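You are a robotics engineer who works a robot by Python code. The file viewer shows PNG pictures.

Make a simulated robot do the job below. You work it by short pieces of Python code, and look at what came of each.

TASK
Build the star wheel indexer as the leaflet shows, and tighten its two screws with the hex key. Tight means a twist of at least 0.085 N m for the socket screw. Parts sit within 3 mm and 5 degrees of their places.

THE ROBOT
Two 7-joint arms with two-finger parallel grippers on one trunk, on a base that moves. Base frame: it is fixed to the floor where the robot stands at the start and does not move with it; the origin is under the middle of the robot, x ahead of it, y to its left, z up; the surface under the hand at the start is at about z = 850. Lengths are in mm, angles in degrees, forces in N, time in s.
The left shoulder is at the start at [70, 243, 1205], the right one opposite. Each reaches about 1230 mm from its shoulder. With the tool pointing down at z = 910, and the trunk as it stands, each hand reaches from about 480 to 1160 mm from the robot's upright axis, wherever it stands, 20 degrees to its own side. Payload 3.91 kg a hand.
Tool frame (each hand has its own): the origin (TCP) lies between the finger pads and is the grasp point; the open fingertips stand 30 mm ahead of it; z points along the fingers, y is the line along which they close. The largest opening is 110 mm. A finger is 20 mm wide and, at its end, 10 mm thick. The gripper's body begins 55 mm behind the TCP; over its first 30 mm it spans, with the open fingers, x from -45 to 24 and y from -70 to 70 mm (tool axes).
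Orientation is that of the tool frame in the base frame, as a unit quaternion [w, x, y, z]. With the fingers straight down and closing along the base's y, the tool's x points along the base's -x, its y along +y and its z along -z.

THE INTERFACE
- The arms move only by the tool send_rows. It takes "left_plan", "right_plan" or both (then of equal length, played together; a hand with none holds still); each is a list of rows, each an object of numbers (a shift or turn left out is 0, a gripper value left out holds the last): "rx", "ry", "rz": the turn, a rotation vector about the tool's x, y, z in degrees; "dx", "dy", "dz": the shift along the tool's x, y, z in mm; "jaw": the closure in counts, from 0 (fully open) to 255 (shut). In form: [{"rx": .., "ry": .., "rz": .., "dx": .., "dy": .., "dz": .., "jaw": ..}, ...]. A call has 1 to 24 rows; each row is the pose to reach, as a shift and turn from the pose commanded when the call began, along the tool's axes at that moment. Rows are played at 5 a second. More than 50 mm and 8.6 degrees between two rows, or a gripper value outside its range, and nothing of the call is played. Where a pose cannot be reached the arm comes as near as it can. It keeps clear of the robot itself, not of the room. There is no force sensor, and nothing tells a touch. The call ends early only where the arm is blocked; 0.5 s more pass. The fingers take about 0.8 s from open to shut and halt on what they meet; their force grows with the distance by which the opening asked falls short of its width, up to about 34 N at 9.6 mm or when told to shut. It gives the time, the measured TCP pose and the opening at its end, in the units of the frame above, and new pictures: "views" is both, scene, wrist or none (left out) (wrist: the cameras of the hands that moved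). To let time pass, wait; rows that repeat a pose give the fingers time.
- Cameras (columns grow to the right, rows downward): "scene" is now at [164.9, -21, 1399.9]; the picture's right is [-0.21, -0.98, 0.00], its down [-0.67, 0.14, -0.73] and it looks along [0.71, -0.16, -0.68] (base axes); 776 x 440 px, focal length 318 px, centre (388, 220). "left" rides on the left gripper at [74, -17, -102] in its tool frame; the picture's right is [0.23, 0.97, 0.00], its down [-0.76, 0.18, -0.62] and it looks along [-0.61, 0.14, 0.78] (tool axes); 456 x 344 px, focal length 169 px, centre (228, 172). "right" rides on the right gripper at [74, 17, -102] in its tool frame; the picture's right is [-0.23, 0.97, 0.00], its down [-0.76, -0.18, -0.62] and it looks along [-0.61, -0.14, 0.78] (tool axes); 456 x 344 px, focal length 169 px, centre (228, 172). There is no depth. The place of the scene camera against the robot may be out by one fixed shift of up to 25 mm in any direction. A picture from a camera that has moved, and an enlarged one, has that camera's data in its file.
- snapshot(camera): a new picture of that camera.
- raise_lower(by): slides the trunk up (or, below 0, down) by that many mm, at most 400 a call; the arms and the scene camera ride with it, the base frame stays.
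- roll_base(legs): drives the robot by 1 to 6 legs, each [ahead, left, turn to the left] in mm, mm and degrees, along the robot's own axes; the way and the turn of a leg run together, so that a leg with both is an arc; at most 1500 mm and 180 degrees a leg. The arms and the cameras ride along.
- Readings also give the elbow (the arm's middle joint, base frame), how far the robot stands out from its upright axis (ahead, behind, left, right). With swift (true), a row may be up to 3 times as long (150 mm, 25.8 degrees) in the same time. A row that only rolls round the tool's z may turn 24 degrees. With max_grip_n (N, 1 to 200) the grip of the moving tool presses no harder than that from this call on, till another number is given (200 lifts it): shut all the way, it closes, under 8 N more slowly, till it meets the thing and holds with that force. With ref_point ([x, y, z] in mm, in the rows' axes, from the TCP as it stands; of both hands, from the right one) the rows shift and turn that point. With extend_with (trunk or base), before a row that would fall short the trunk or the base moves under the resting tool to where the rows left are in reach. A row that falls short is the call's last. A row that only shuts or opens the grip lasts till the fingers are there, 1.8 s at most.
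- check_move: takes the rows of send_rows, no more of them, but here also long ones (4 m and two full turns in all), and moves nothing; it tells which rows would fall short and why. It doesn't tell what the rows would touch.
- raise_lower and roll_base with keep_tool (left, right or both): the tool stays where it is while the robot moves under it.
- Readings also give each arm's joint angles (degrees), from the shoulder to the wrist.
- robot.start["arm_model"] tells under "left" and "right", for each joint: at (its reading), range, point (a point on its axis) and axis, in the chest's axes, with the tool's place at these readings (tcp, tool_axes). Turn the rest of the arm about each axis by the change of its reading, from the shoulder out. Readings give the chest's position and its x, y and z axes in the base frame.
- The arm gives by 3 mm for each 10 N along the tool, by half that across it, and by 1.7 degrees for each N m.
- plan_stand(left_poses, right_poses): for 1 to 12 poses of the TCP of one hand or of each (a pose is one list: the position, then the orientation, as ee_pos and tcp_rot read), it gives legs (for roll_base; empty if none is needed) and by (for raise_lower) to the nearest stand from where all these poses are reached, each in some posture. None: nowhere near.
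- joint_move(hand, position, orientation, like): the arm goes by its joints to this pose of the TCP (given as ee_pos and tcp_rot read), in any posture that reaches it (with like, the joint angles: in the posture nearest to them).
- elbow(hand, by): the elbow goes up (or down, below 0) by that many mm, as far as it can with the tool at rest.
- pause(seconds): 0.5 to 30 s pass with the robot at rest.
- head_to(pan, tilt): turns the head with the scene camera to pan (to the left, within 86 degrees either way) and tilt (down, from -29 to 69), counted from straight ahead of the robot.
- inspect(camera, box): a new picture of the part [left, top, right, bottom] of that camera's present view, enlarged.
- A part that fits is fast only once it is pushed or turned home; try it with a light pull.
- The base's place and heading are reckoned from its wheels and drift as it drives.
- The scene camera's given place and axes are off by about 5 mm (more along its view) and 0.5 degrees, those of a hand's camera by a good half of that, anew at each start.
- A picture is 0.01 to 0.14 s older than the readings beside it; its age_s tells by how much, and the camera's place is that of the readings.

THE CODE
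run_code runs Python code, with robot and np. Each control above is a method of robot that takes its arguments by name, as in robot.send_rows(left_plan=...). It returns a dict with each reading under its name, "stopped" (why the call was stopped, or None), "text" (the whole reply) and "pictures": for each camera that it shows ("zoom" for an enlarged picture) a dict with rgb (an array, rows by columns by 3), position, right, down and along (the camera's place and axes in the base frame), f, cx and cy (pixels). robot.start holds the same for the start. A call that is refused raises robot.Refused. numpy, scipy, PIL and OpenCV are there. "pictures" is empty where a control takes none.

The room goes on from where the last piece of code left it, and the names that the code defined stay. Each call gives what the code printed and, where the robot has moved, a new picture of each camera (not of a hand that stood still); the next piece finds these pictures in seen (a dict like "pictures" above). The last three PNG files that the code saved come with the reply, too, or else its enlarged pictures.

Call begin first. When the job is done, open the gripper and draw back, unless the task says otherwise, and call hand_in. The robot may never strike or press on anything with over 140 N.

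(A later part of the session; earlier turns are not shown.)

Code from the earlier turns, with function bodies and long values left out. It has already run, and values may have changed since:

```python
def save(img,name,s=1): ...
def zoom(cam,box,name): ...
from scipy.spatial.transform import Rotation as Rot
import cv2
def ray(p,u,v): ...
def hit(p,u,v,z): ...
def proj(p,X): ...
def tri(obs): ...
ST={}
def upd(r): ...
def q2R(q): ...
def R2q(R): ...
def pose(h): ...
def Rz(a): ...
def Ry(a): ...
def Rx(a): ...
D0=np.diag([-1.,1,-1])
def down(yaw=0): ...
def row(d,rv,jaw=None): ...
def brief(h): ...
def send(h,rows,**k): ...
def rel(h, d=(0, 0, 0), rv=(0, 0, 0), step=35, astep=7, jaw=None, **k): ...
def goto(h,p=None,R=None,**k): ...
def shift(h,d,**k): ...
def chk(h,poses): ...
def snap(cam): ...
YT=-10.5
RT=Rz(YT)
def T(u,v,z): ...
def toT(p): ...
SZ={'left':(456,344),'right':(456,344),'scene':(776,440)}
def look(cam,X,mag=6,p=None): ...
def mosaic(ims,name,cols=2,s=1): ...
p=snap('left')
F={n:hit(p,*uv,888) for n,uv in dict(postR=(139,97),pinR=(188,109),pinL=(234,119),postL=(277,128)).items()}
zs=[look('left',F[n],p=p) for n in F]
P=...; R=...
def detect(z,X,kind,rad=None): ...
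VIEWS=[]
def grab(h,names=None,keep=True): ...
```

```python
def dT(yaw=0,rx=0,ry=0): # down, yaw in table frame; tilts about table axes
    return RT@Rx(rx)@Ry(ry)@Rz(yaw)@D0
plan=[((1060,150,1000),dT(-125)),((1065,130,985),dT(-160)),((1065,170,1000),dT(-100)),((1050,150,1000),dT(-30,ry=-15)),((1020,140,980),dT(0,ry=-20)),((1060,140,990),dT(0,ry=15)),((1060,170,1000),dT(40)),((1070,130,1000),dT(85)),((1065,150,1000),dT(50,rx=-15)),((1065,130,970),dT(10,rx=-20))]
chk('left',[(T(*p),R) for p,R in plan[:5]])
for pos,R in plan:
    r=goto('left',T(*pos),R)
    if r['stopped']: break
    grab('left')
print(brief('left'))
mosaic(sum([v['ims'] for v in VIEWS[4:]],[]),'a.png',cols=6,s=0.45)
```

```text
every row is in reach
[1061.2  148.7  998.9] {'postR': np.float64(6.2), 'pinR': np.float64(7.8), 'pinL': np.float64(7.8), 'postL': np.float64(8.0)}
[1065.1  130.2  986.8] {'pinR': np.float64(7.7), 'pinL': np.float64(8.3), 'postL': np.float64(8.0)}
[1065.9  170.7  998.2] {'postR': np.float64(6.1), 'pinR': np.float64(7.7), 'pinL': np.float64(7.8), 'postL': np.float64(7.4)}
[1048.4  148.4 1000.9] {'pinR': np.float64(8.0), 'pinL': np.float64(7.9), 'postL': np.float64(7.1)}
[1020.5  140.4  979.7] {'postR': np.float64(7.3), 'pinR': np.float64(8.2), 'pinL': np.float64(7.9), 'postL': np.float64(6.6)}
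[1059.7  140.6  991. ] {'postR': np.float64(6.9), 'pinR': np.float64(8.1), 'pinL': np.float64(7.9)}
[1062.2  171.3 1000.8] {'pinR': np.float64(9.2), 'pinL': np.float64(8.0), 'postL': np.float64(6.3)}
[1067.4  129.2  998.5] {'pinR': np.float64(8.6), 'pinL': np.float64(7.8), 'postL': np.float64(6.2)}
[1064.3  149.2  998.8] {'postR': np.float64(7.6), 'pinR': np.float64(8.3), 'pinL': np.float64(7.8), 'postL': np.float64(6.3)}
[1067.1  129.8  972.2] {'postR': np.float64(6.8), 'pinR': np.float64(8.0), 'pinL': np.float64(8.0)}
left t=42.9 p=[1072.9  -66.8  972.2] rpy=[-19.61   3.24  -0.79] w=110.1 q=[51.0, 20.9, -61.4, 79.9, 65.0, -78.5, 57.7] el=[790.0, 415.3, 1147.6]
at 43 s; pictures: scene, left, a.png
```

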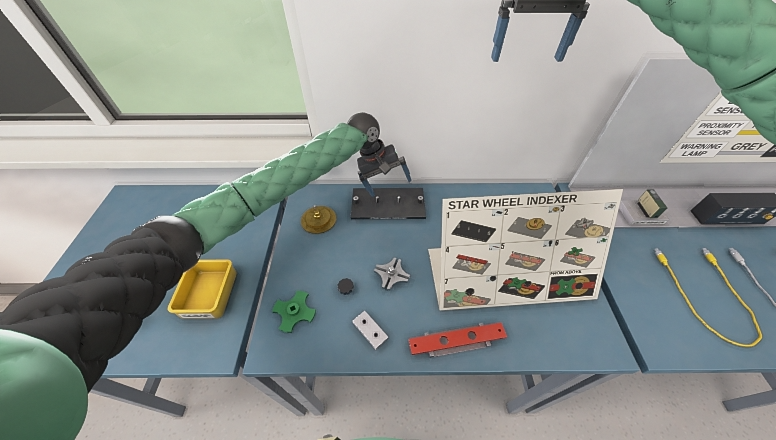

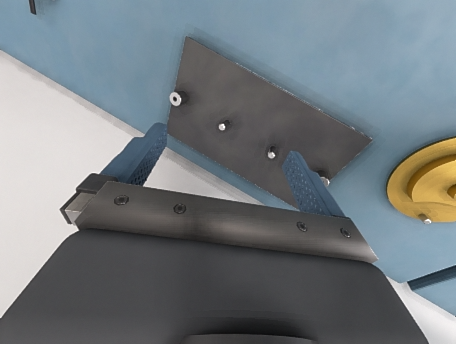

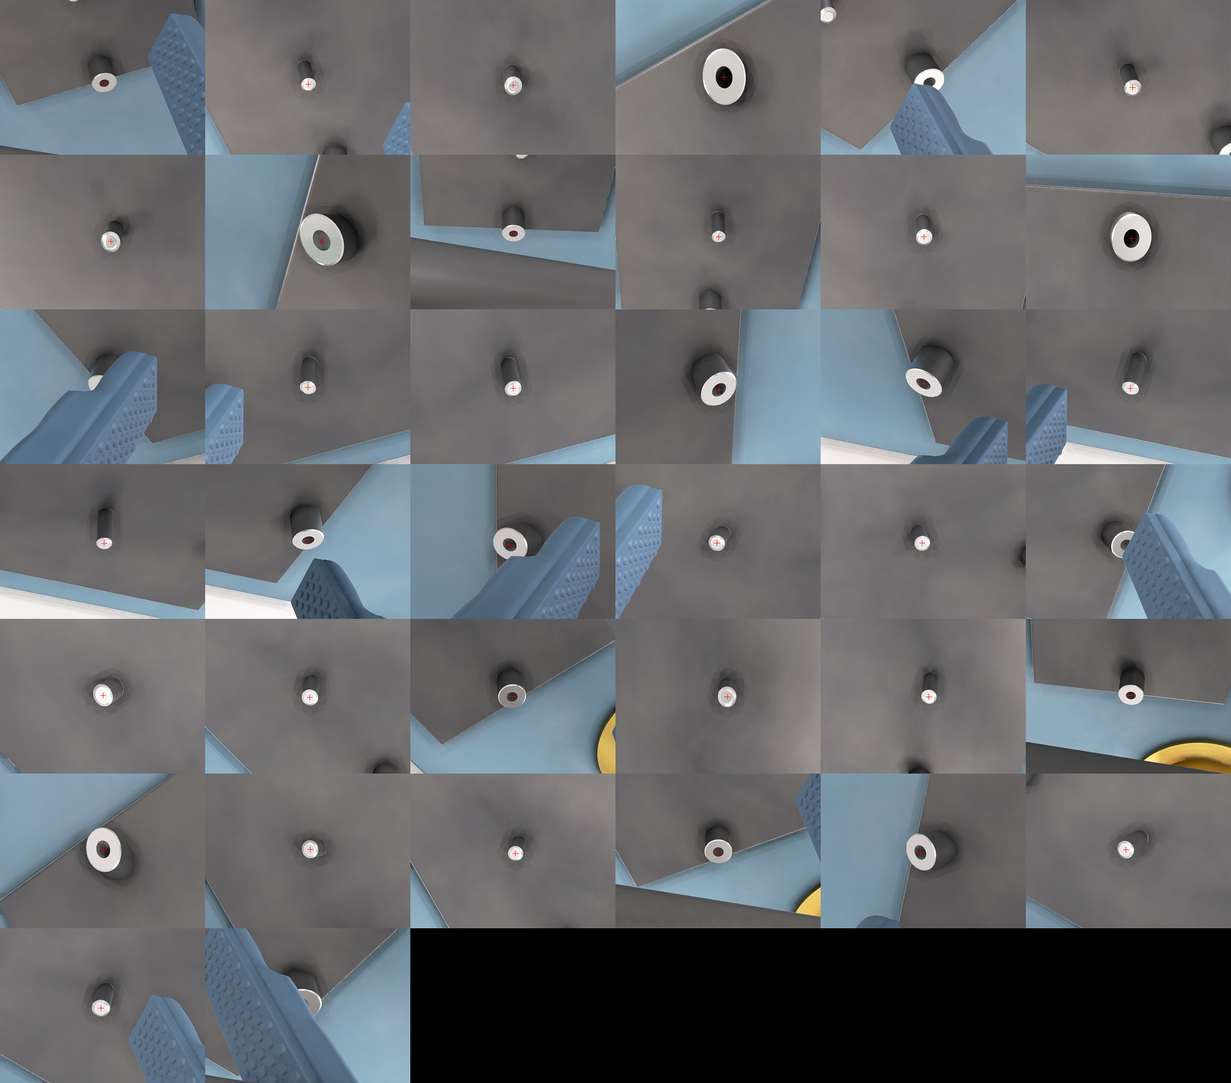

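```python
from scipy.optimize import least_squares
def camR(c): 
    M=np.stack([c['right'],c['down'],c['along']],1); U,_,Vt=np.linalg.svd(M); return U@Vt
rv2R=lambda r:Rot.from_rotvec(r,degrees=True).as_matrix()
R2rv=lambda R:Rot.from_matrix(R).as_rotvec(degrees=True)
def nominal(h,views):
    t=np.array([v['R'].T@(v['cam']['position']-v['P']) for v in views if v['h']==h])
    Rs=Rot.from_matrix([v['R'].T@camR(v['cam']) for v in views if v['h']==h]); Rm=Rs.mean()
    print('t',t.mean(0).round(2),'sd',t.std(0).round(2),'rot sd',(Rm.inv()*Rs).as_rotvec(degrees=True).std(0).round(3))
    return t.mean(0),Rm.as_matrix()
NOM={'left':nominal('left',VIEWS)}
print(NOM['left'][1].T.round(4))
def avgpose(h,P,R,cam,w=0.5):
    t,Rm=NOM[h]; R2=camR(cam)@Rm.T; Ra=R@rv2R(w*R2rv(R.T@R2)); P2=cam['position']-Ra@t
    return (1-w)*P+w*P2,Ra
def bundle(h,views,w,fixF=False,sp=0.6,sr=0.1,verbose=True):
    names=list(F); t0,R0=NOM[h]; pr=[avgpose(h,v['P'],v['R'],v['cam'],w) for v in views]
    def res(x):
        t=t0+x[:3]; Rm=R0@rv2R(x[3:6]); out=[x[:3]/4,x[3:6]/0.5]
        Fs={n:F[n]+x[6+3*i:9+3*i] for i,n in enumerate(names)}
        out.append(x[6:18]/(0.02 if fixF else 100))
        for k,v in enumerate(views):
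            d=x[18+6*k:24+6*k]; P=pr[k][0]+d[:3]; R=pr[k][1]@rv2R(d[3:])
            out+= [d[:3]/sp,d[3:]/sr]
            C=P+R@t; Rc=R@Rm
            for n,o in v['obs'].items():
                X=Rc.T@(Fs[n]-C); out.append((X[:2]/X[2]-o[:2])*1016/(0.6 if 'post' in n else 1.0))
        return np.concatenate(out)
    s=least_squares(res,np.zeros(18+6*len(views))); x=s.x
    cov=np.linalg.inv(s.jac.T@s.jac); sd=np.sqrt(np.diag(cov))
    d=x[18:].reshape(-1,6)
    print('w',w,'cost',round(s.cost,1),'mount',x[:6].round(2),'sd',sd[:6].round(2),'pose dev',d.std(0).round(2))
    Fs={n:F[n]+x[6+3*i:9+3*i] for i,n in enumerate(names)}
    if verbose:
        for n in names: print(n,toT(Fs[n]).round(2))
    return (t0+x[:3],R0@rv2R(x[3:6])),Fs,d
for w in (0,1,0.5): M,Fs,d=bundle('left',VIEWS,w)
print(d.round(2))
```

```text
t [  72.72  -16.91 -103.2 ] sd [1.07 1.07 0.72] rot sd [0.076 0.09  0.092]
[[ 2.270e-01  9.739e-01  8.000e-04]
 [-7.616e-01  1.780e-01 -6.231e-01]
 [-6.070e-01  1.409e-01  7.821e-01]]
w 0 cost 27.0 mount [ 4.07 -1.31 -3.09  0.06 -0.33  0.22] sd [0.77 0.64 1.36 0.12 0.19 0.22] pose dev [0.46 0.6  0.66 0.03 0.04 0.04]
postR [1078.28   23.36  882.65]
pinR [1078.58   93.8   885.51]
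pinL [1078.98  163.91  885.71]
postL [1079.28  233.78  883.43]
w 1 cost 17.1 mount [ 2.47 -2.11 -2.05  0.06  0.09 -0.22] sd [0.76 0.64 1.35 0.12 0.19 0.22] pose dev [0.39 0.52 0.41 0.03 0.03 0.03]
postR [1080.32   24.71  884.  ]
pinR [1080.02   94.24  886.6 ]
pinL [1079.75  163.67  886.6 ]
postL [1079.39  233.04  884.09]
w 0.5 cost 13.6 mount [ 3.28 -1.71 -2.52  0.06 -0.13  0.01] sd [0.77 0.64 1.35 0.12 0.19 0.22] pose dev [0.31 0.39 0.49 0.02 0.03 0.02]
postR [1079.28   23.98  883.23]
pinR [1079.29   93.98  885.97]
pinL [1079.37  163.77  886.07]
postL [1079.36  233.4   883.67]
[[-0.39  0.21  0.12  0.    0.03 -0.01]
 [ 0.06 -0.45  0.39  0.04 -0.01  0.01]
 [-0.03  0.49 -0.98 -0.    0.03 -0.01]
 [ 0.08 -0.99  0.28 -0.01 -0.06  0.01]
 [ 0.24  0.36  0.36  0.    0.03 -0.02]
 [ 0.23  0.15 -0.27  0.    0.01 -0.05]
 [-0.2  -0.    0.49  0.   -0.02  0.02]
 [ 0.41 -0.41  0.26 -0.   -0.03  0.02]
 [-0.1  -0.    0.48  0.02 -0.01 -0.02]
 [-0.24  0.11 -0.42 -0.02  0.02  0.01]
 [-0.67 -0.2  -0.81 -0.01  0.05  0.05]
 [ 0.6  -0.01  0.17  0.03 -0.02 -0.01]
 [ 0.06  0.41  0.47 -0.   -0.02 -0.02]
 [-0.04  0.34 -0.53 -0.06  0.01  0.02]]
at 43 s; pictures: none, as the robot has not moved
```

```python
M,Fs,d=bundle('left',VIEWS,0.6)
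MOUNT={'left':M}; F.update(Fs)
def fixcam(p,h):
    P,R=pose(h); Pa,Ra=avgpose(h,P,R,p,0.6); t,Rm=MOUNT[h]; Rc=Ra@Rm
    q=dict(p); q['raw']={k:p[k] for k in('position','right','down','along')}
    q.update(position=Pa+Ra@t,right=Rc[:,0],down=Rc[:,1],along=Rc[:,2],P=Pa,R=Ra,h=h); return q
def csnap(h): 
    p=snap(h); return fixcam(p,h) if h in MOUNT else p
def clook(h,X,mag=6,p=None):
    if p is None: p=csnap(h)
    z=look(h,X,mag,p)
    for k in('position','right','down','along','P','R','h','raw'):
        if k in p: z[k]=p[k]
    return z
def draw(z,pts,col=(255,0,0),line=False,s=2,im=None,closed=True):
    if im is None: im=cv2.resize(z['rgb'],None,fx=s,fy=s,interpolation=cv2.INTER_CUBIC)
    uv=np.atleast_2d(proj(z,np.array(pts)))*s-0.5
    if line: cv2.polylines(im,[np.round(uv*16).astype(np.int32)],closed,col,1,cv2.LINE_AA,4)
    else:
        for a in uv: cv2.drawMarker(im,(int(round(a[0])),int(round(a[1]))),col,cv2.MARKER_CROSS,9,1)
    return im
def circ(c,r,R=np.eye(3),n=72):
    a=np.linspace(0,2*np.pi,n,endpoint=False); return np.array(c)+r*np.stack([np.cos(a),np.sin(a),0*a],1)@R.T
goto('left',T(1020,330,1000),dT(0)); print(brief('left'))
p=csnap('left'); ims=[]
for sg in(-1,1):
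    w=ST['left_width']/2
    pts=[p['P']+p['R']@np.array([x,sg*y,30]) for x,y in[(-10,w),(10,w),(10,w+10),(-10,w+10)]]
    z=clook('left',np.mean(pts,0),p=p); ims.append(draw(z,pts,line=True,s=1.5))
mosaic(ims,'a.png')
z=clook('left',T(1030,368,870),mag=2,p=p); save(z['rgb'],'b.png',2); zd1=z
```

```text
w 0.6 cost 12.8 mount [ 3.12 -1.79 -2.42  0.06 -0.09 -0.03] sd [0.77 0.64 1.35 0.12 0.19 0.22] pose dev [0.31 0.38 0.46 0.02 0.03 0.02]
postR [1079.48   24.12  883.37]
pinR [1079.44   94.02  886.08]
pinL [1079.45  163.74  886.16]
postL [1079.37  233.32  883.74]
left t=44.6 p=[1064.7  138.6  999.3] rpy=[ -0.03   0.34 -10.44] w=110.1 q=[54.2, 37.5, -66.9, 93.1, 62.1, -90.8, 49.9] el=[775.8, 557.7, 1207.3]
at 45 s; pictures: scene, left, a.png, b.png
```

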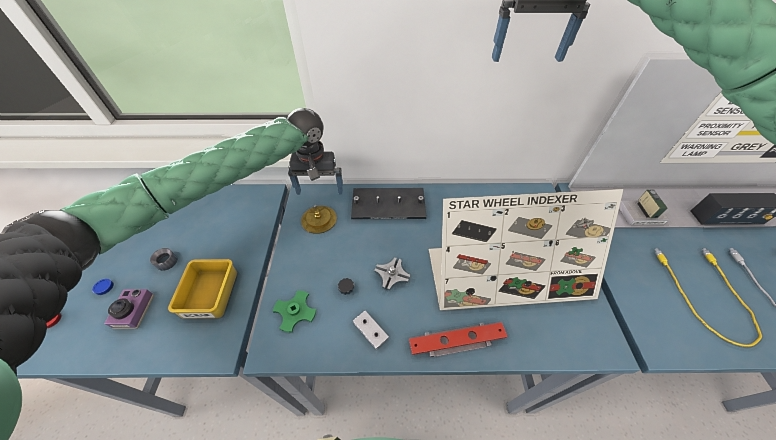

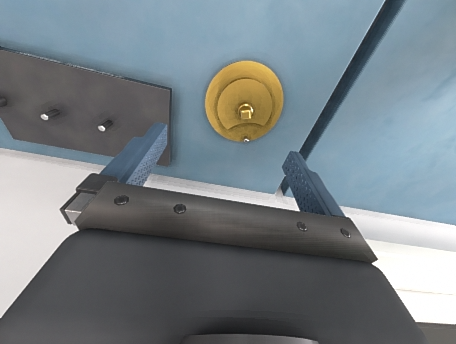

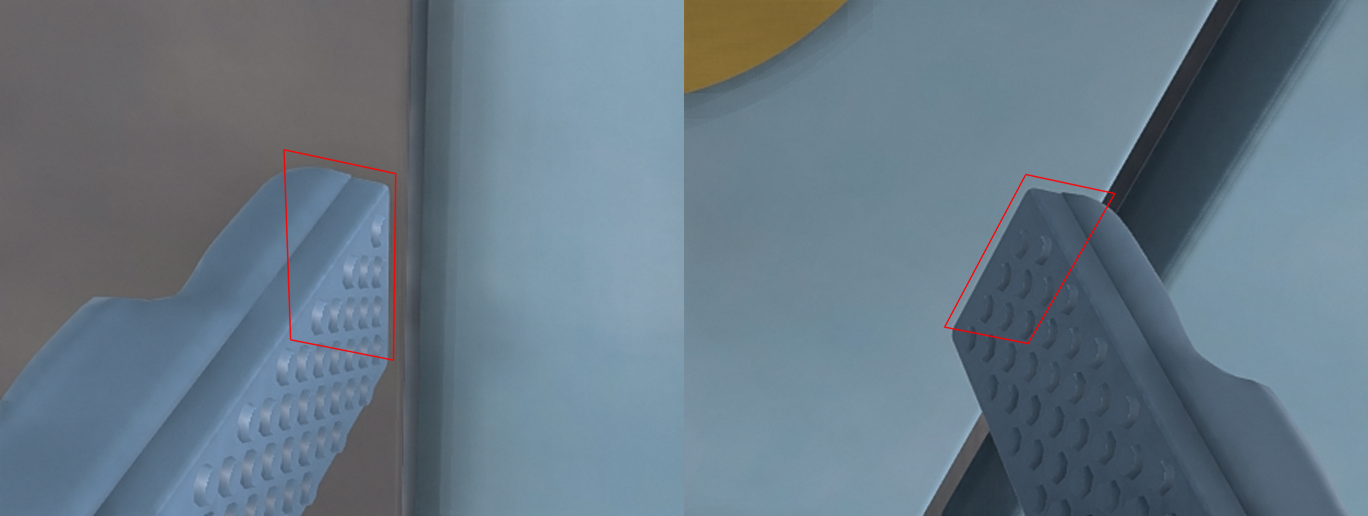

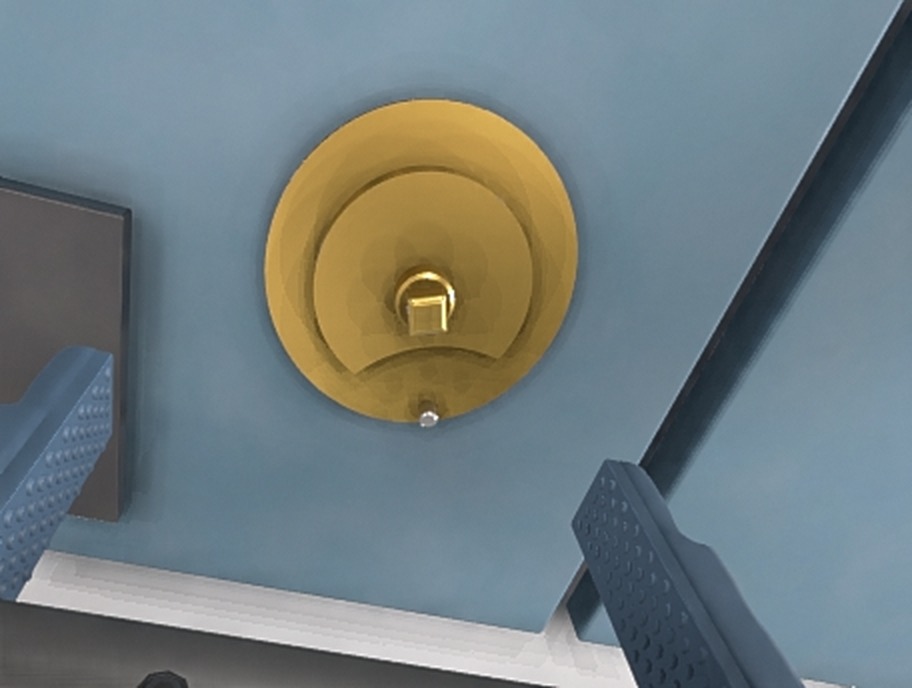

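```python
zd1a=clook('left',T(1030,368,875),mag=4,p=p)
goto('left',T(935,340,935),dT(0,ry=-20)); print(brief('left'))
p=csnap('left')
zd2=clook('left',T(1025,362,870),mag=3.5,p=p)
save(zd1a['rgb'],'a.png',2); save(zd2['rgb'],'b.png',2)
```

```text
left t=45.9 p=[980.3 164.  935.2] rpy=[ -0.1  -20.37 -10.48] w=110.1 q=[44.0, 45.7, -70.5, 109.1, 37.6, -75.4, 62.5] el=[705.3, 635.9, 1178.8]
at 46 s; pictures: scene, left, a.png, b.png
```

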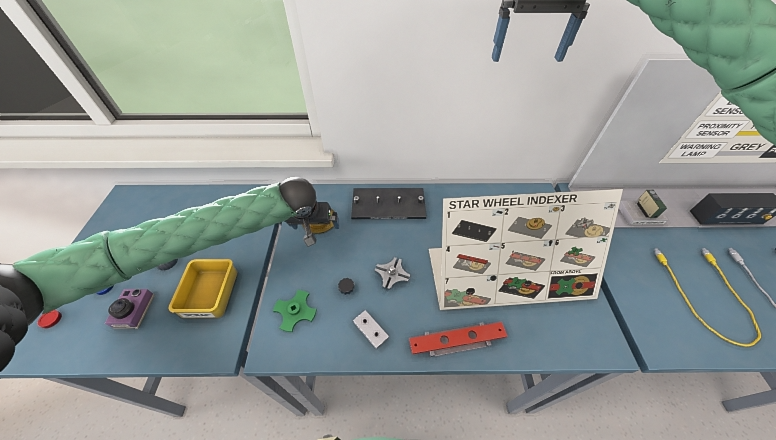

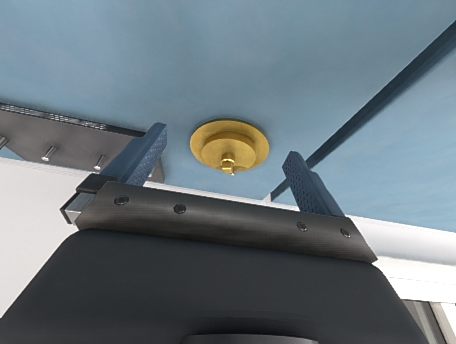

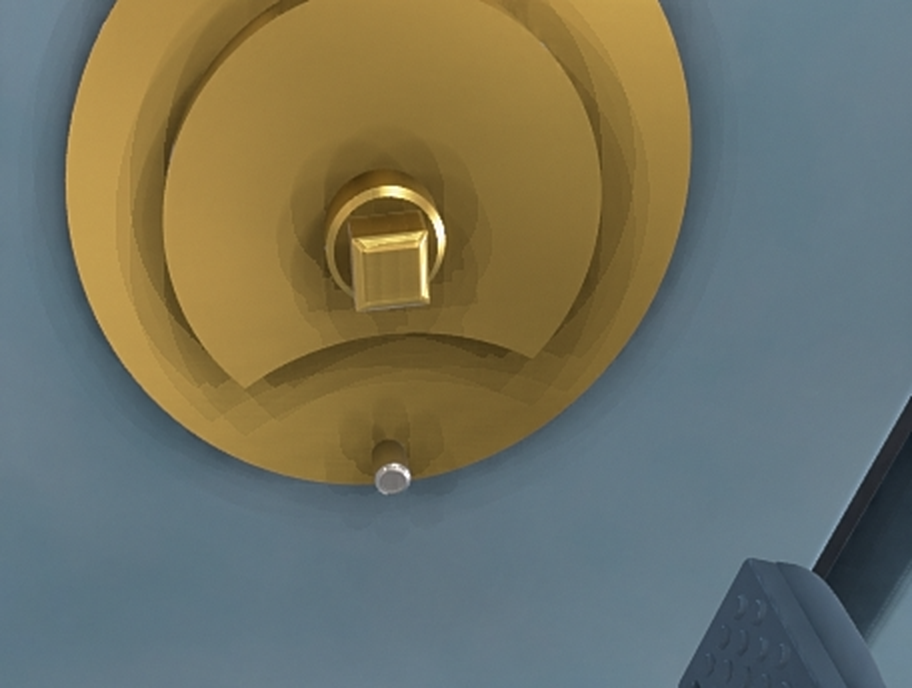

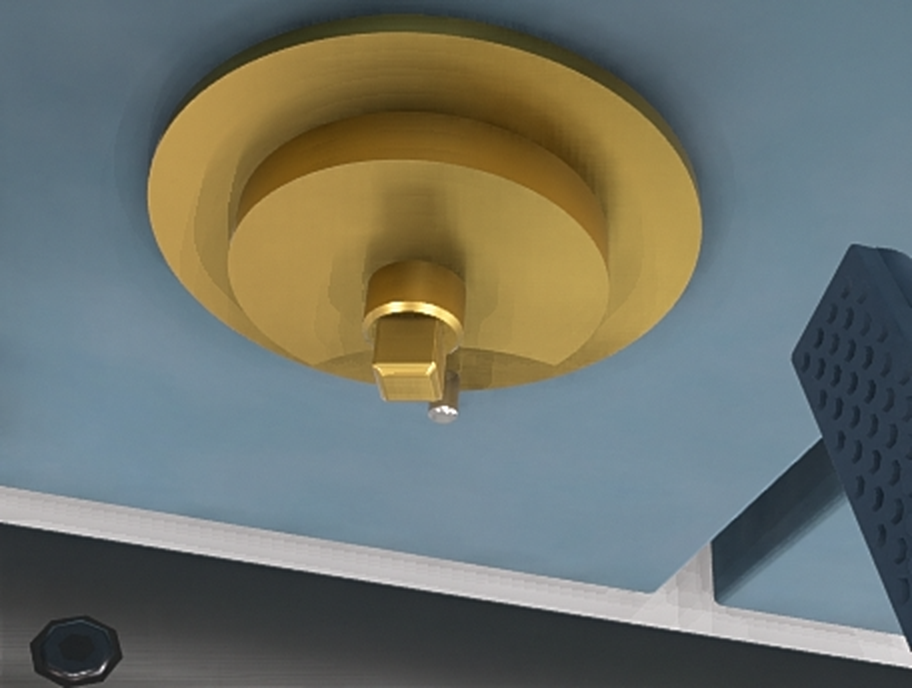

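```python
def t2(n,*obs,s=2):
    X,e=tri([(z,u/s,v/s) for z,u,v in obs]); print(n,toT(X).round(1),e); return X
sq=t2('sqtop',(zd1a,392,275),(zd2,409,386))
pin=t2('pin',(zd1a,393,480),(zd2,443,415))
c1=t2('c1',(zd1a,246,388),(zd2,313,365)); c2=t2('c2',(zd1a,535,358),(zd2,556,365))
def fitcirc(obs,c0,r0,s=2,fixz=False):
    # obs: list of (z,[(u,v)...]) ; horizontal circle
    def res(x):
        zc=c0[2] if fixz else x[2]
        return [np.linalg.norm(hit(z,u/s,v/s,zc)[:2]-x[:2])-x[3] for z,pts in obs for u,v in pts]+[1e-4*(x[2]-c0[2])]
    so=least_squares(res,[*c0,r0]); print('circle',toT(so.x[:3]).round(2),'r',round(so.x[3],2),'rms',np.std(so.fun).round(2)); return so.x
disc=fitcirc([(zd1a,[(66,170),(100,320),(200,434),(340,484),(550,424),(660,282),(691,140),(659,0),(96,0)]),(zd2,[(148,195),(250,72),(410,32),(600,85),(702,225),(640,333),(230,320)])],T(1020,362,855),57)
lock=fitcirc([(zd1a,[(164,220),(200,85),(246,388),(535,358),(602,205),(560,65)]),(zd2,[(229,265),(400,159),(608,275),(313,365),(556,365)])],T(1020,362,865),38)
for uv in[(400,14)]:
    for zz in (848,849,850,851,852): print(zz,np.linalg.norm(hit(zd2,uv[0]/2,uv[1]/2,zz)[:2]-disc[:2]))
print('pin angle',np.degrees(np.arctan2(*(toT(pin)-toT(sq))[[1,0]])),np.linalg.norm((pin-sq)[:2]),np.degrees(np.arctan2(*(toT(c2)-toT(c1))[[1,0]]))-90)
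ims=[]
for z in(zd1a,zd2):
    im=draw(z,circ(disc[:3],disc[3]),line=True); draw(z,circ(lock[:3],lock[3]),line=True,im=im)
    draw(z,circ([*lock[:2],lock[2]+12],10),line=True,im=im); draw(z,circ([*lock[:2],lock[2]],10),line=True,im=im); ims.append(im)
mosaic(ims,'a.png',s=0.8)
```

```text
sqtop [1017.3  351.9  887.1] [0.12, 0.12]
pin [1064.2  368.3  863.8] [0.01, 0.01]
c1 [1051.5  335.4  864.7] [0.0, 0.0]
c2 [1033.4  386.4  864.8] [0.09, 0.09]
circle [1016.87  351.71  852.95] r 56.19 rms 1.01
circle [1016.87  351.72  864.79] r 38.27 rms 0.25
848 55.480083791563885
849 56.33044141259372
850 57.181266599415125
851 58.032538786840554
852 58.88423858840284
pin angle 19.277529078225175 49.65133410476043 19.476687217510914
at 46 s; pictures: a.png
```

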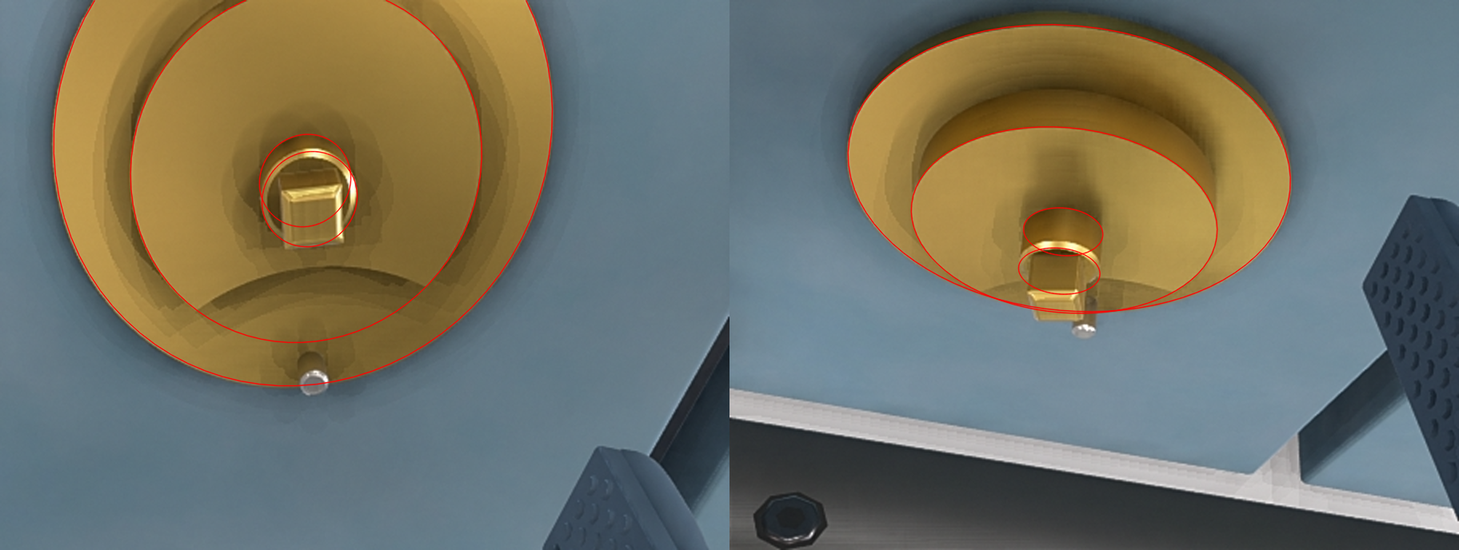

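```python
def jw(w): return float(np.clip(255*(1-w/110),0,255))
def grip(h,w,**k):
    r=send(h,[row((0,0,0),(0,0,0),jw(w))],**k); return r
def est(h):
    p=csnap(h); return p['P'],p['R']
def settle(h,P,R,tol=0.5,n=2,**k):
    for i in range(n):
        P0,R0=est(h); d=R0.T@(P-P0); rv=R2rv(R0.T@R)
        if np.linalg.norm(d)<tol and np.linalg.norm(rv)<0.2: break
        rel(h,d,rv,**k)
    P0,R0=est(h); print('at',toT(P0).round(2),'err',toT(P0-P).round(2),'rot',(RT.T@R2rv(R0@R.T)).round(2))
DC=np.array([*lock[:2],849.])
goto('left',T(960,345,975),dT(0))
goto('left',DC+[0,0,85],dT(19.4),jaw=jw(40))
settle('left',DC+[0,0,85],dT(19.4))
p=csnap('left'); z=clook('left',DC+[0,0,20],mag=3,p=p)
im=draw(z,circ(DC+[0,0,4],56.3),line=True); draw(z,circ(DC+[0,0,15.8],38.3),line=True,im=im)
def square(c,a,yaw): return np.array(c)+np.array([[1,1,0],[1,-1,0],[-1,-1,0],[-1,1,0]])*a/2@(RT@Rz(yaw)).T
draw(z,square(DC+[0,0,37],12,19.4),line=True,im=im)
save(im,'a.png')
```

```text
at [1016.96  350.64  933.54] err [ 0.09 -1.09 -0.46] rot [-0.02  0.04  0.3 ]
at 50 s; pictures: scene, left, a.png
```

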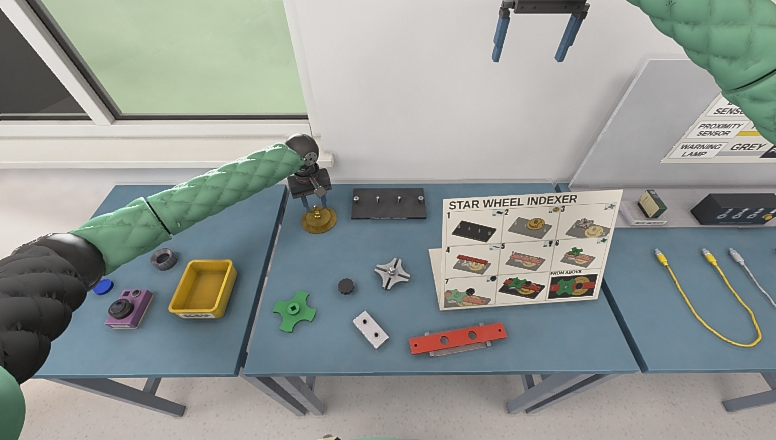

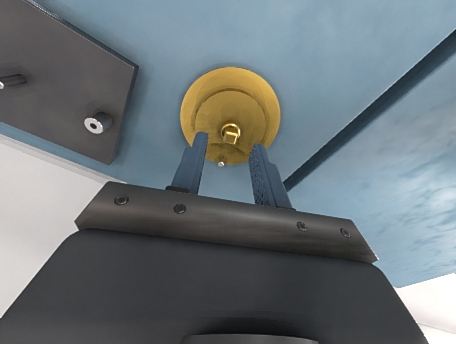

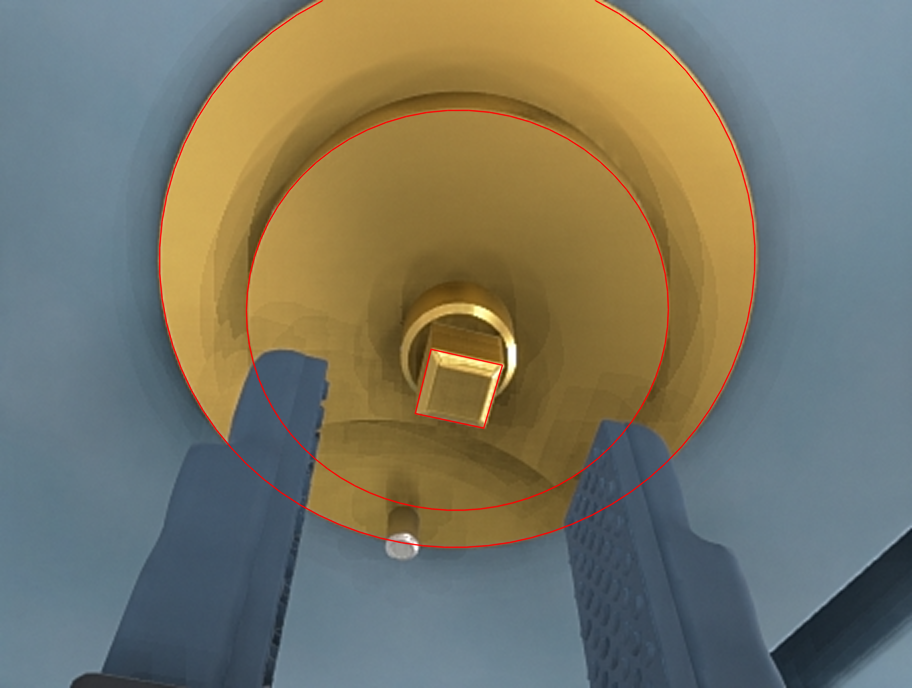

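```python
def gto(h,P,R,**k):
    P0,R0=est(h); r=rel(h,R0.T@(np.array(P)-P0),R2rv(R0.T@R),**k)
    P0,R0=est(h); print('at',toT(P0).round(2),'err',toT(P0-P).round(2),'rot',(RT.T@R2rv(R0@R.T)).round(2),'w',ST[h+'_width']); return r
gto('left',DC+[0,0,58.5],dT(19.4),step=10)
p=csnap('left'); z=clook('left',DC+[0,0,30],mag=5,p=p); save(z['rgb'],'a.png',1.5)
```

```text
at [1016.69  352.42  906.4 ] err [-0.18  0.69 -1.1 ] rot [-0.07  0.1   0.39] w 40.1
at 51 s; pictures: scene, left, a.png
```

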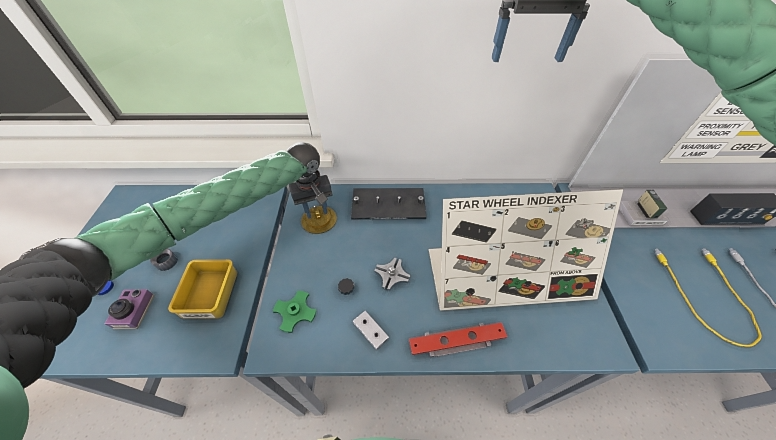

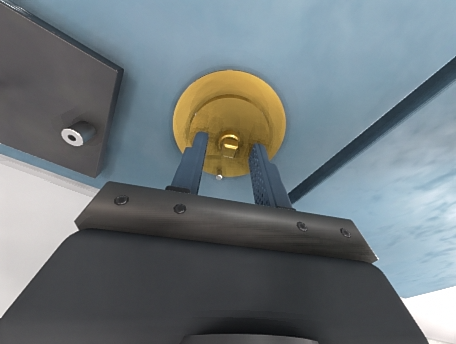

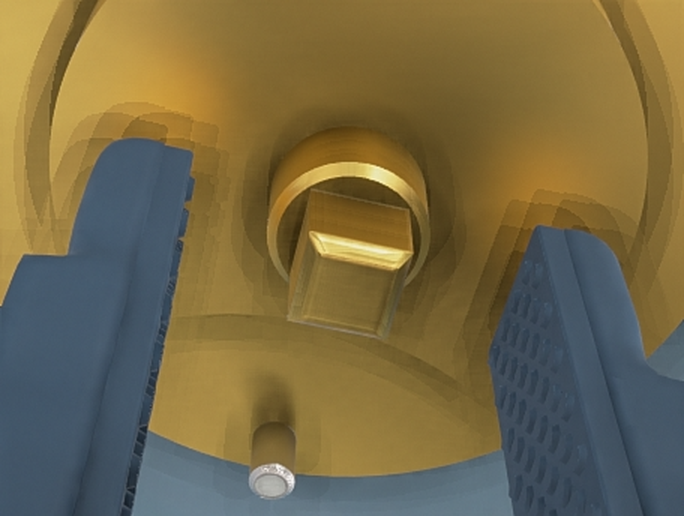

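```python
shift('left',(0,0,1.0))
r=grip('left',18); r=grip('left',0); print(brief('left'))
pA=csnap('left'); zA=clook('left',DC+[0,0,15],mag=2.6,p=pA)
shift('left',(0,0,20),step=7); print(brief('left'))
pB=csnap('left'); zB=clook('left',DC+[0,0,35],mag=2.6,p=pB)
mosaic([zA,zB],'a.png',s=1.5)
```

```text
left t=52.4 p=[1065.   161.8  907.3] rpy=[0.01 0.11 8.95] w=11.5 q=[48.0, 36.7, -65.9, 87.9, 57.2, -84.9, 65.1] el=[750.2, 557.2, 1168.6]
left t=53.5 p=[1063.5  161.4  928. ] rpy=[0.   0.   8.95] w=11.5 q=[49.2, 37.7, -66.1, 89.9, 58.2, -86.1, 66.1] el=[757.0, 564.2, 1176.5]
at 53 s; pictures: scene, left, a.png
```

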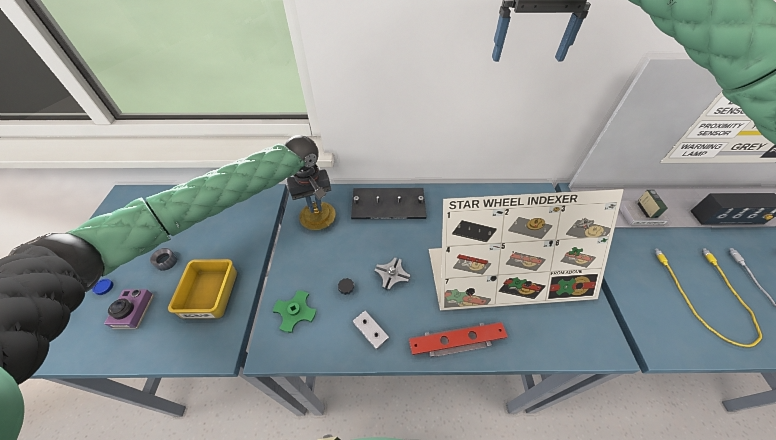

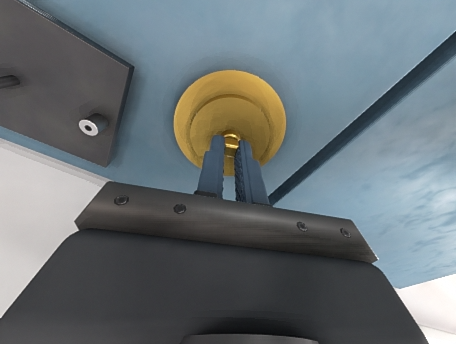

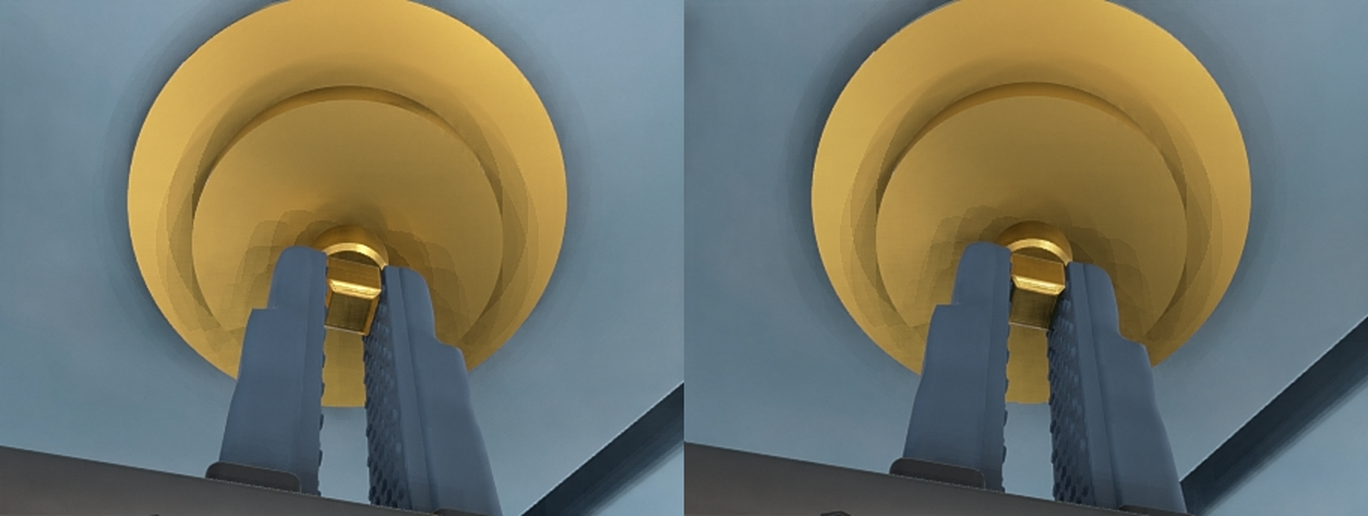

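```python
from scipy.ndimage import map_coordinates,gaussian_filter
def edgefit(zs,model,x0,prior=None,search=(8,4,2.5),thr=2.5,show=None,s=2,sig=0.8,verbose=True):
    # model(x,i)-> (pts Nx3, tangents Nx3) in world for picture i
    x=np.array(x0,float); G=[gaussian_filter(z['rgb'].astype(float),(sig,sig,0)) for z in zs]
    for S_ in search:
        data=[]
        for i,z in enumerate(zs):
            P,Tn=model(x,i); uv=proj(z,P); t=proj(z,P+0.1*Tn)-uv; t/=np.linalg.norm(t,axis=1)[:,None]; n=np.stack([-t[:,1],t[:,0]],1)
            ds=np.arange(-S_-1,S_+1.01,0.25); H,W=z['rgb'].shape[:2]
            prof=0
            for k in(-1,0,1):
                q=uv[:,None]+n[:,None]*ds[None,:,None]+k*t[:,None]-0.5
                prof=prof+np.stack([map_coordinates(G[i][...,c],[q[...,1],q[...,0]],order=1,mode='nearest') for c in range(3)],-1)/3
            g=np.linalg.norm(prof[:,8:]-prof[:,:-8],axis=2)/2/1.73; dd=ds[4:-4]
            j=(g*np.exp(-(dd/S_)**2/2)).argmax(1); gm=g[np.arange(len(j)),j]
            off=np.array([ (lambda sl:(dd[sl]*np.clip(g[a,sl]-0.7*gm[a],1e-9,None)).sum()/np.clip(g[a,sl]-0.7*gm[a],1e-9,None).sum())(slice(max(b-5,0),b+6)) for a,b in enumerate(j)])
            ok=(gm>thr)&(j>0)&(j<len(dd)-1)&(uv[:,0]>3)&(uv[:,0]<W-3)&(uv[:,1]>3)&(uv[:,1]<H-3)
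            data.append((uv+n*off[:,None],n,ok))
        def res(x):
            out=[((proj(z,model(x,i)[0])-data[i][0])*data[i][1]).sum(1)[data[i][2]] for i,z in enumerate(zs)]
            if prior is not None: out.append((x-np.array(x0))/np.array(prior)*0.5)
            return np.concatenate(out)
        so=least_squares(res,x,loss='cauchy',f_scale=0.6); x=so.x
    if verbose: print('edgefit n',len(so.fun),'med|r|',np.median(np.abs(so.fun)).round(2),'inl',(np.abs(so.fun)<1).mean().round(2))
    if show:
        ims=[]
        for i,z in enumerate(zs):
            im=cv2.resize(z['rgb'],None,fx=s,fy=s,interpolation=cv2.INTER_CUBIC)
            for a in proj(z,model(x,i)[0])*s-0.5: cv2.circle(im,(int(round(a[0])),int(round(a[1]))),1,(255,0,0),-1)
            ims.append(im)
        mosaic(ims,show,cols=min(2,len(ims)),s=1 if len(ims)==1 else 0.8)
    return x
def arc(c,r,a0=0,a1=360,n=60):
    a=np.radians(np.linspace(a0,a1,n,endpoint=(a1-a0)<360)); return np.array(c)+r*np.stack([np.cos(a),np.sin(a),0*a],1),np.stack([-np.sin(a),np.cos(a),0*a],1)
def seg(a,b,n=15,m=0.1):
    a=np.array(a,float);b=np.array(b,float); t=np.linspace(m,1-m,n)[:,None]; return a+(b-a)*t,np.tile((b-a)/np.linalg.norm(b-a),(n,1))
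def cat(*l): return np.concatenate([a[0] for a in l]),np.concatenate([a[1] for a in l])
def xf(m,P,R): return m[0]@R.T+P,m[1]@R.T
# driver model, own frame: z up from its bottom, x toward the drive pin
DRV=cat(arc((0,0,4),56.3,25,125,30),arc((0,0,4),56.3,235,335,30),arc((0,0,4),56.3,125,235,30),arc((0,0,15.8),38.3,70,290,60))
def inhand(z,m,t0,Rg,prior=(3,3,3,1.5,1.5),show=None,**k):
    def model(x,i): return xf(m,z['P']+z['R']@x[:3],z['R']@rv2R([x[3],x[4],0])@Rg)
    x=edgefit([z],model,[*t0,0,0],prior,show=show,**k); print('in hand',x.round(2)); return x
xA=inhand(zA,DRV,(0,0,58),D0.T,prior=(3,3,3,.02,.02))
xB=inhand(zB,DRV,(0,0,58),D0.T,prior=(3,3,3,.02,.02))
xB=inhand(zB,DRV,(0,0,58),D0.T,show='a.png')
shift('left',(0,0,50),step=15)
goto('left',T(1060,220,978),dT(-30),step=25,astep=6)
goto('left',[*F['pinR'][:2],975],dT(-90),step=25,astep=6); print(brief('left'))
```

```text
edgefit n 137 med|r| 0.13 inl 0.97
in hand [ 9.300e-01  1.800e-01  5.838e+01  1.000e-02 -0.000e+00]
edgefit n 137 med|r| 0.18 inl 0.97
in hand [ 9.700e-01  1.700e-01  5.836e+01  1.000e-02 -0.000e+00]
edgefit n 137 med|r| 0.13 inl 0.97
in hand [ 0.97  0.18 58.37  0.21 -0.1 ]
left t=59.6 p=[1079.1 -103.7  975.7] rpy=[  -0.13   -0.34 -100.46] w=11.5 q=[64.4, 15.6, -80.9, 73.5, 65.7, -84.1, -32.6] el=[849.2, 350.0, 1237.1]
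at 60 s; pictures: scene, left, a.png
```

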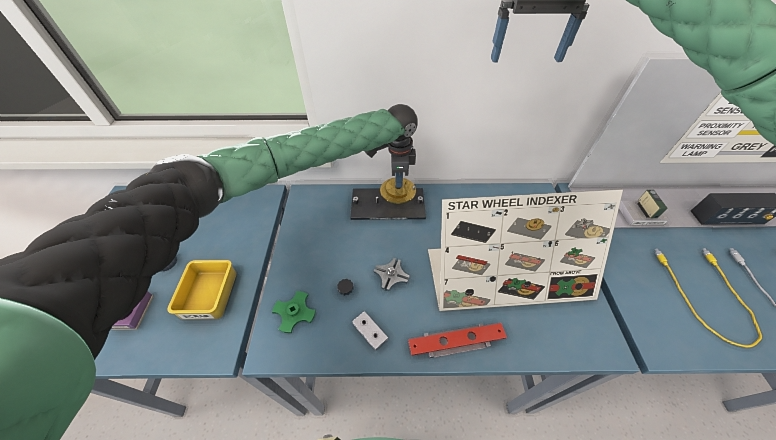

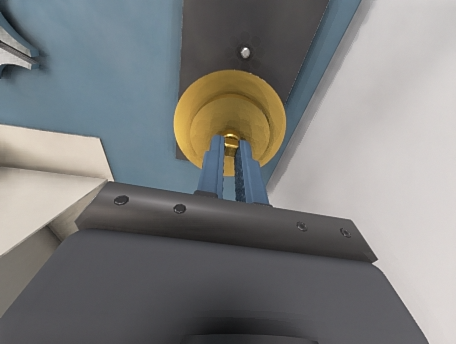

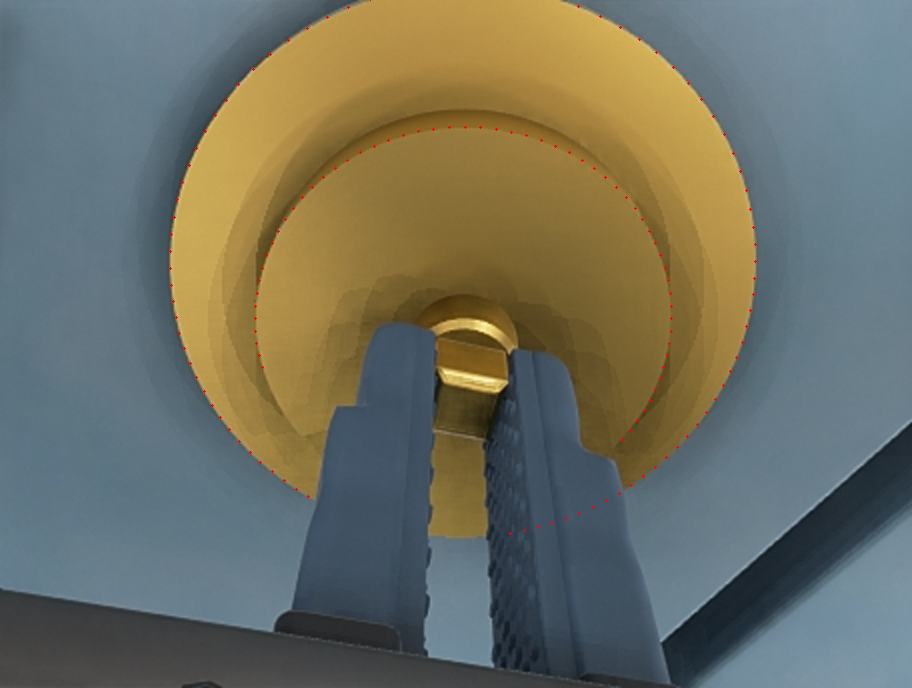

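```python
def refpose(h,names=None,verbose=True,p=None,sp=0.6,sr=0.08):
    if p is None: p=csnap(h)
    obs={}
    for n in (names or F):
        u,v=proj(p,F[n])
        if not(8<u<448 and 8<v<336) or (F[n]-p['position'])@p['along']<10: continue
        z=clook(h,F[n],p=p); d=detect(z,F[n],'post' if 'post' in n else 'pin')
        if d is not None and np.linalg.norm(d[0]-proj(z,F[n]))<25: obs[n]=np.array([(d[0][0]-z['cx'])/z['f'],(d[0][1]-z['cy'])/z['f']])
    t,Rm=MOUNT[h]
    def res(x):
        P=p['P']+x[:3]; R=p['R']@rv2R(x[3:]); out=[x[:3]/sp,x[3:]/sr]
        for n,o in obs.items():
            X=(R@Rm).T@(F[n]-P-R@t); out.append((X[:2]/X[2]-o)*1016/(0.6 if 'post' in n else 1.0))
        return np.concatenate(out)
    so=least_squares(res,np.zeros(6)); x=so.x
    q=dict(p); q['P']=p['P']+x[:3]; q['R']=p['R']@rv2R(x[3:]); Rc=q['R']@Rm
    q.update(position=q['P']+q['R']@t,right=Rc[:,0],down=Rc[:,1],along=Rc[:,2],n=len(obs))
    if verbose: print('ref',list(obs),'corr',toT(x[:3]).round(2),x[3:].round(2),'cost',round(so.cost,1))
    return q
def servo(h,pt,target,R,names=None,n=3,tol=0.25,gain=1.0,ztol=1.0):
    # bring tool-frame point pt to target
    for i in range(n+1):
        q=refpose(h,names,verbose=False); e=q['P']+q['R']@np.array(pt)-target; er=R2rv(q['R']@R.T)
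        print(' n',q['n'],'err',toT(e).round(2),'rot',toT(er).round(2))
        if i==n or (np.linalg.norm(e[:2])<tol and abs(e[2])<ztol and np.linalg.norm(er)<0.3): break
        rv=R2rv(q['R'].T@R); rv=rv if np.linalg.norm(rv)>0.2 else rv*0
        rel(h,-gain*q['R'].T@e,rv,step=12,ref_point=[float(a) for a in pt])
    return q
ptD=np.array([0.95,0.15,58.4])
q=servo('left',ptD,np.array([*F['pinR'][:2],892]),dT(-90),['pinL'],n=4)
z=clook('left',q['P']+[0,0,-40],mag=2.6,p=q); x=inhand(z,DRV,ptD,D0.T)
zoom('scene',[340,150,470,224],'a.png');
```

```text
n 1 err [ 0.87  2.56 25.07] rot [-0.38  0.12  0.09]
 n 1 err [-0.36 -0.11 -0.33] rot [0.17 0.13 0.1 ]
 n 1 err [-0.61 -0.13  0.02] rot [0.17 0.13 0.09]
 n 1 err [-0.03  0.58  0.33] rot [-0.36 -0.04 -0.31]
 n 1 err [-0.72 -1.05  0.25] rot [ 0.31  0.04 -0.28]
edgefit n 130 med|r| 0.15 inl 0.99
in hand [ 0.95  0.22 58.31  0.18 -0.14]
at 63 s; pictures: scene, left, a.png
```

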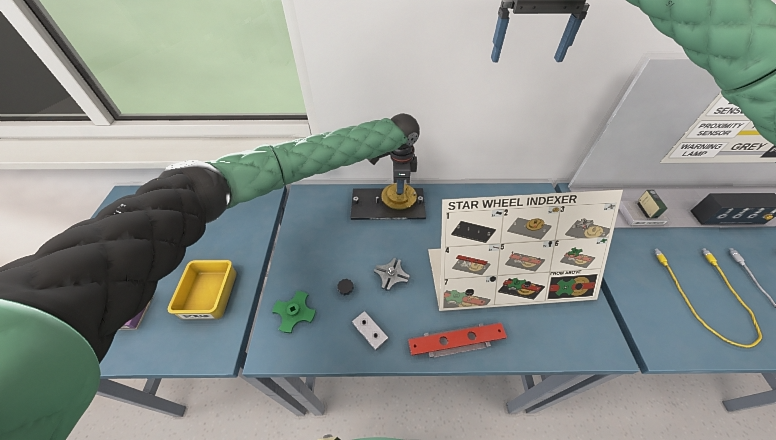

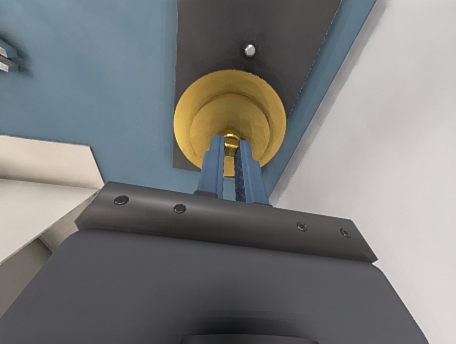

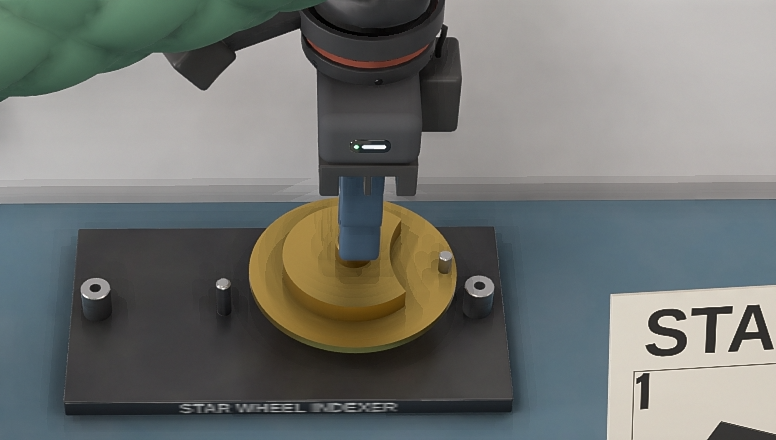

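```python
def servo(h,pt,target,names=None,n=4,tol=0.2,gain=0.9,ztol=1.0,R=None):
    for i in range(n+1):
        q=refpose(h,names,verbose=False); e=q['P']+q['R']@np.array(pt)-target
        print(' n',q['n'],'err',toT(e).round(2),'rot',toT(R2rv(q['R']@R.T)).round(2) if R is not None else '')
        if i==n or (np.linalg.norm(e[:2])<tol and abs(e[2])<ztol): break
        if abs(e[2])<ztol: e[2]=0
        rel(h,-gain*q['R'].T@e,step=12)
    return q
q=servo('left',ptD,np.array([*F['pinR'][:2],890]),['pinL'],n=5,R=dT(-90))
```

```text
n 1 err [-0.72 -1.05  2.25] rot [ 0.31  0.04 -0.28]
 n 1 err [ 0.84  0.76 -0.19] rot [ 0.32  0.04 -0.26]
 n 1 err [ 0.09 -0.29 -0.22] rot [ 0.25  0.04 -0.27]
 n 1 err [ 0.18 -0.18 -0.29] rot [ 0.25  0.04 -0.26]
 n 1 err [ 0.2  -0.22 -0.29] rot [ 0.24  0.04 -0.26]
 n 1 err [-0.65 -0.23  1.28] rot [ 0.34  0.03 -0.22]
at 65 s; pictures: scene, 195_zoom.png, 198_zoom.png, 201_zoom.png
```

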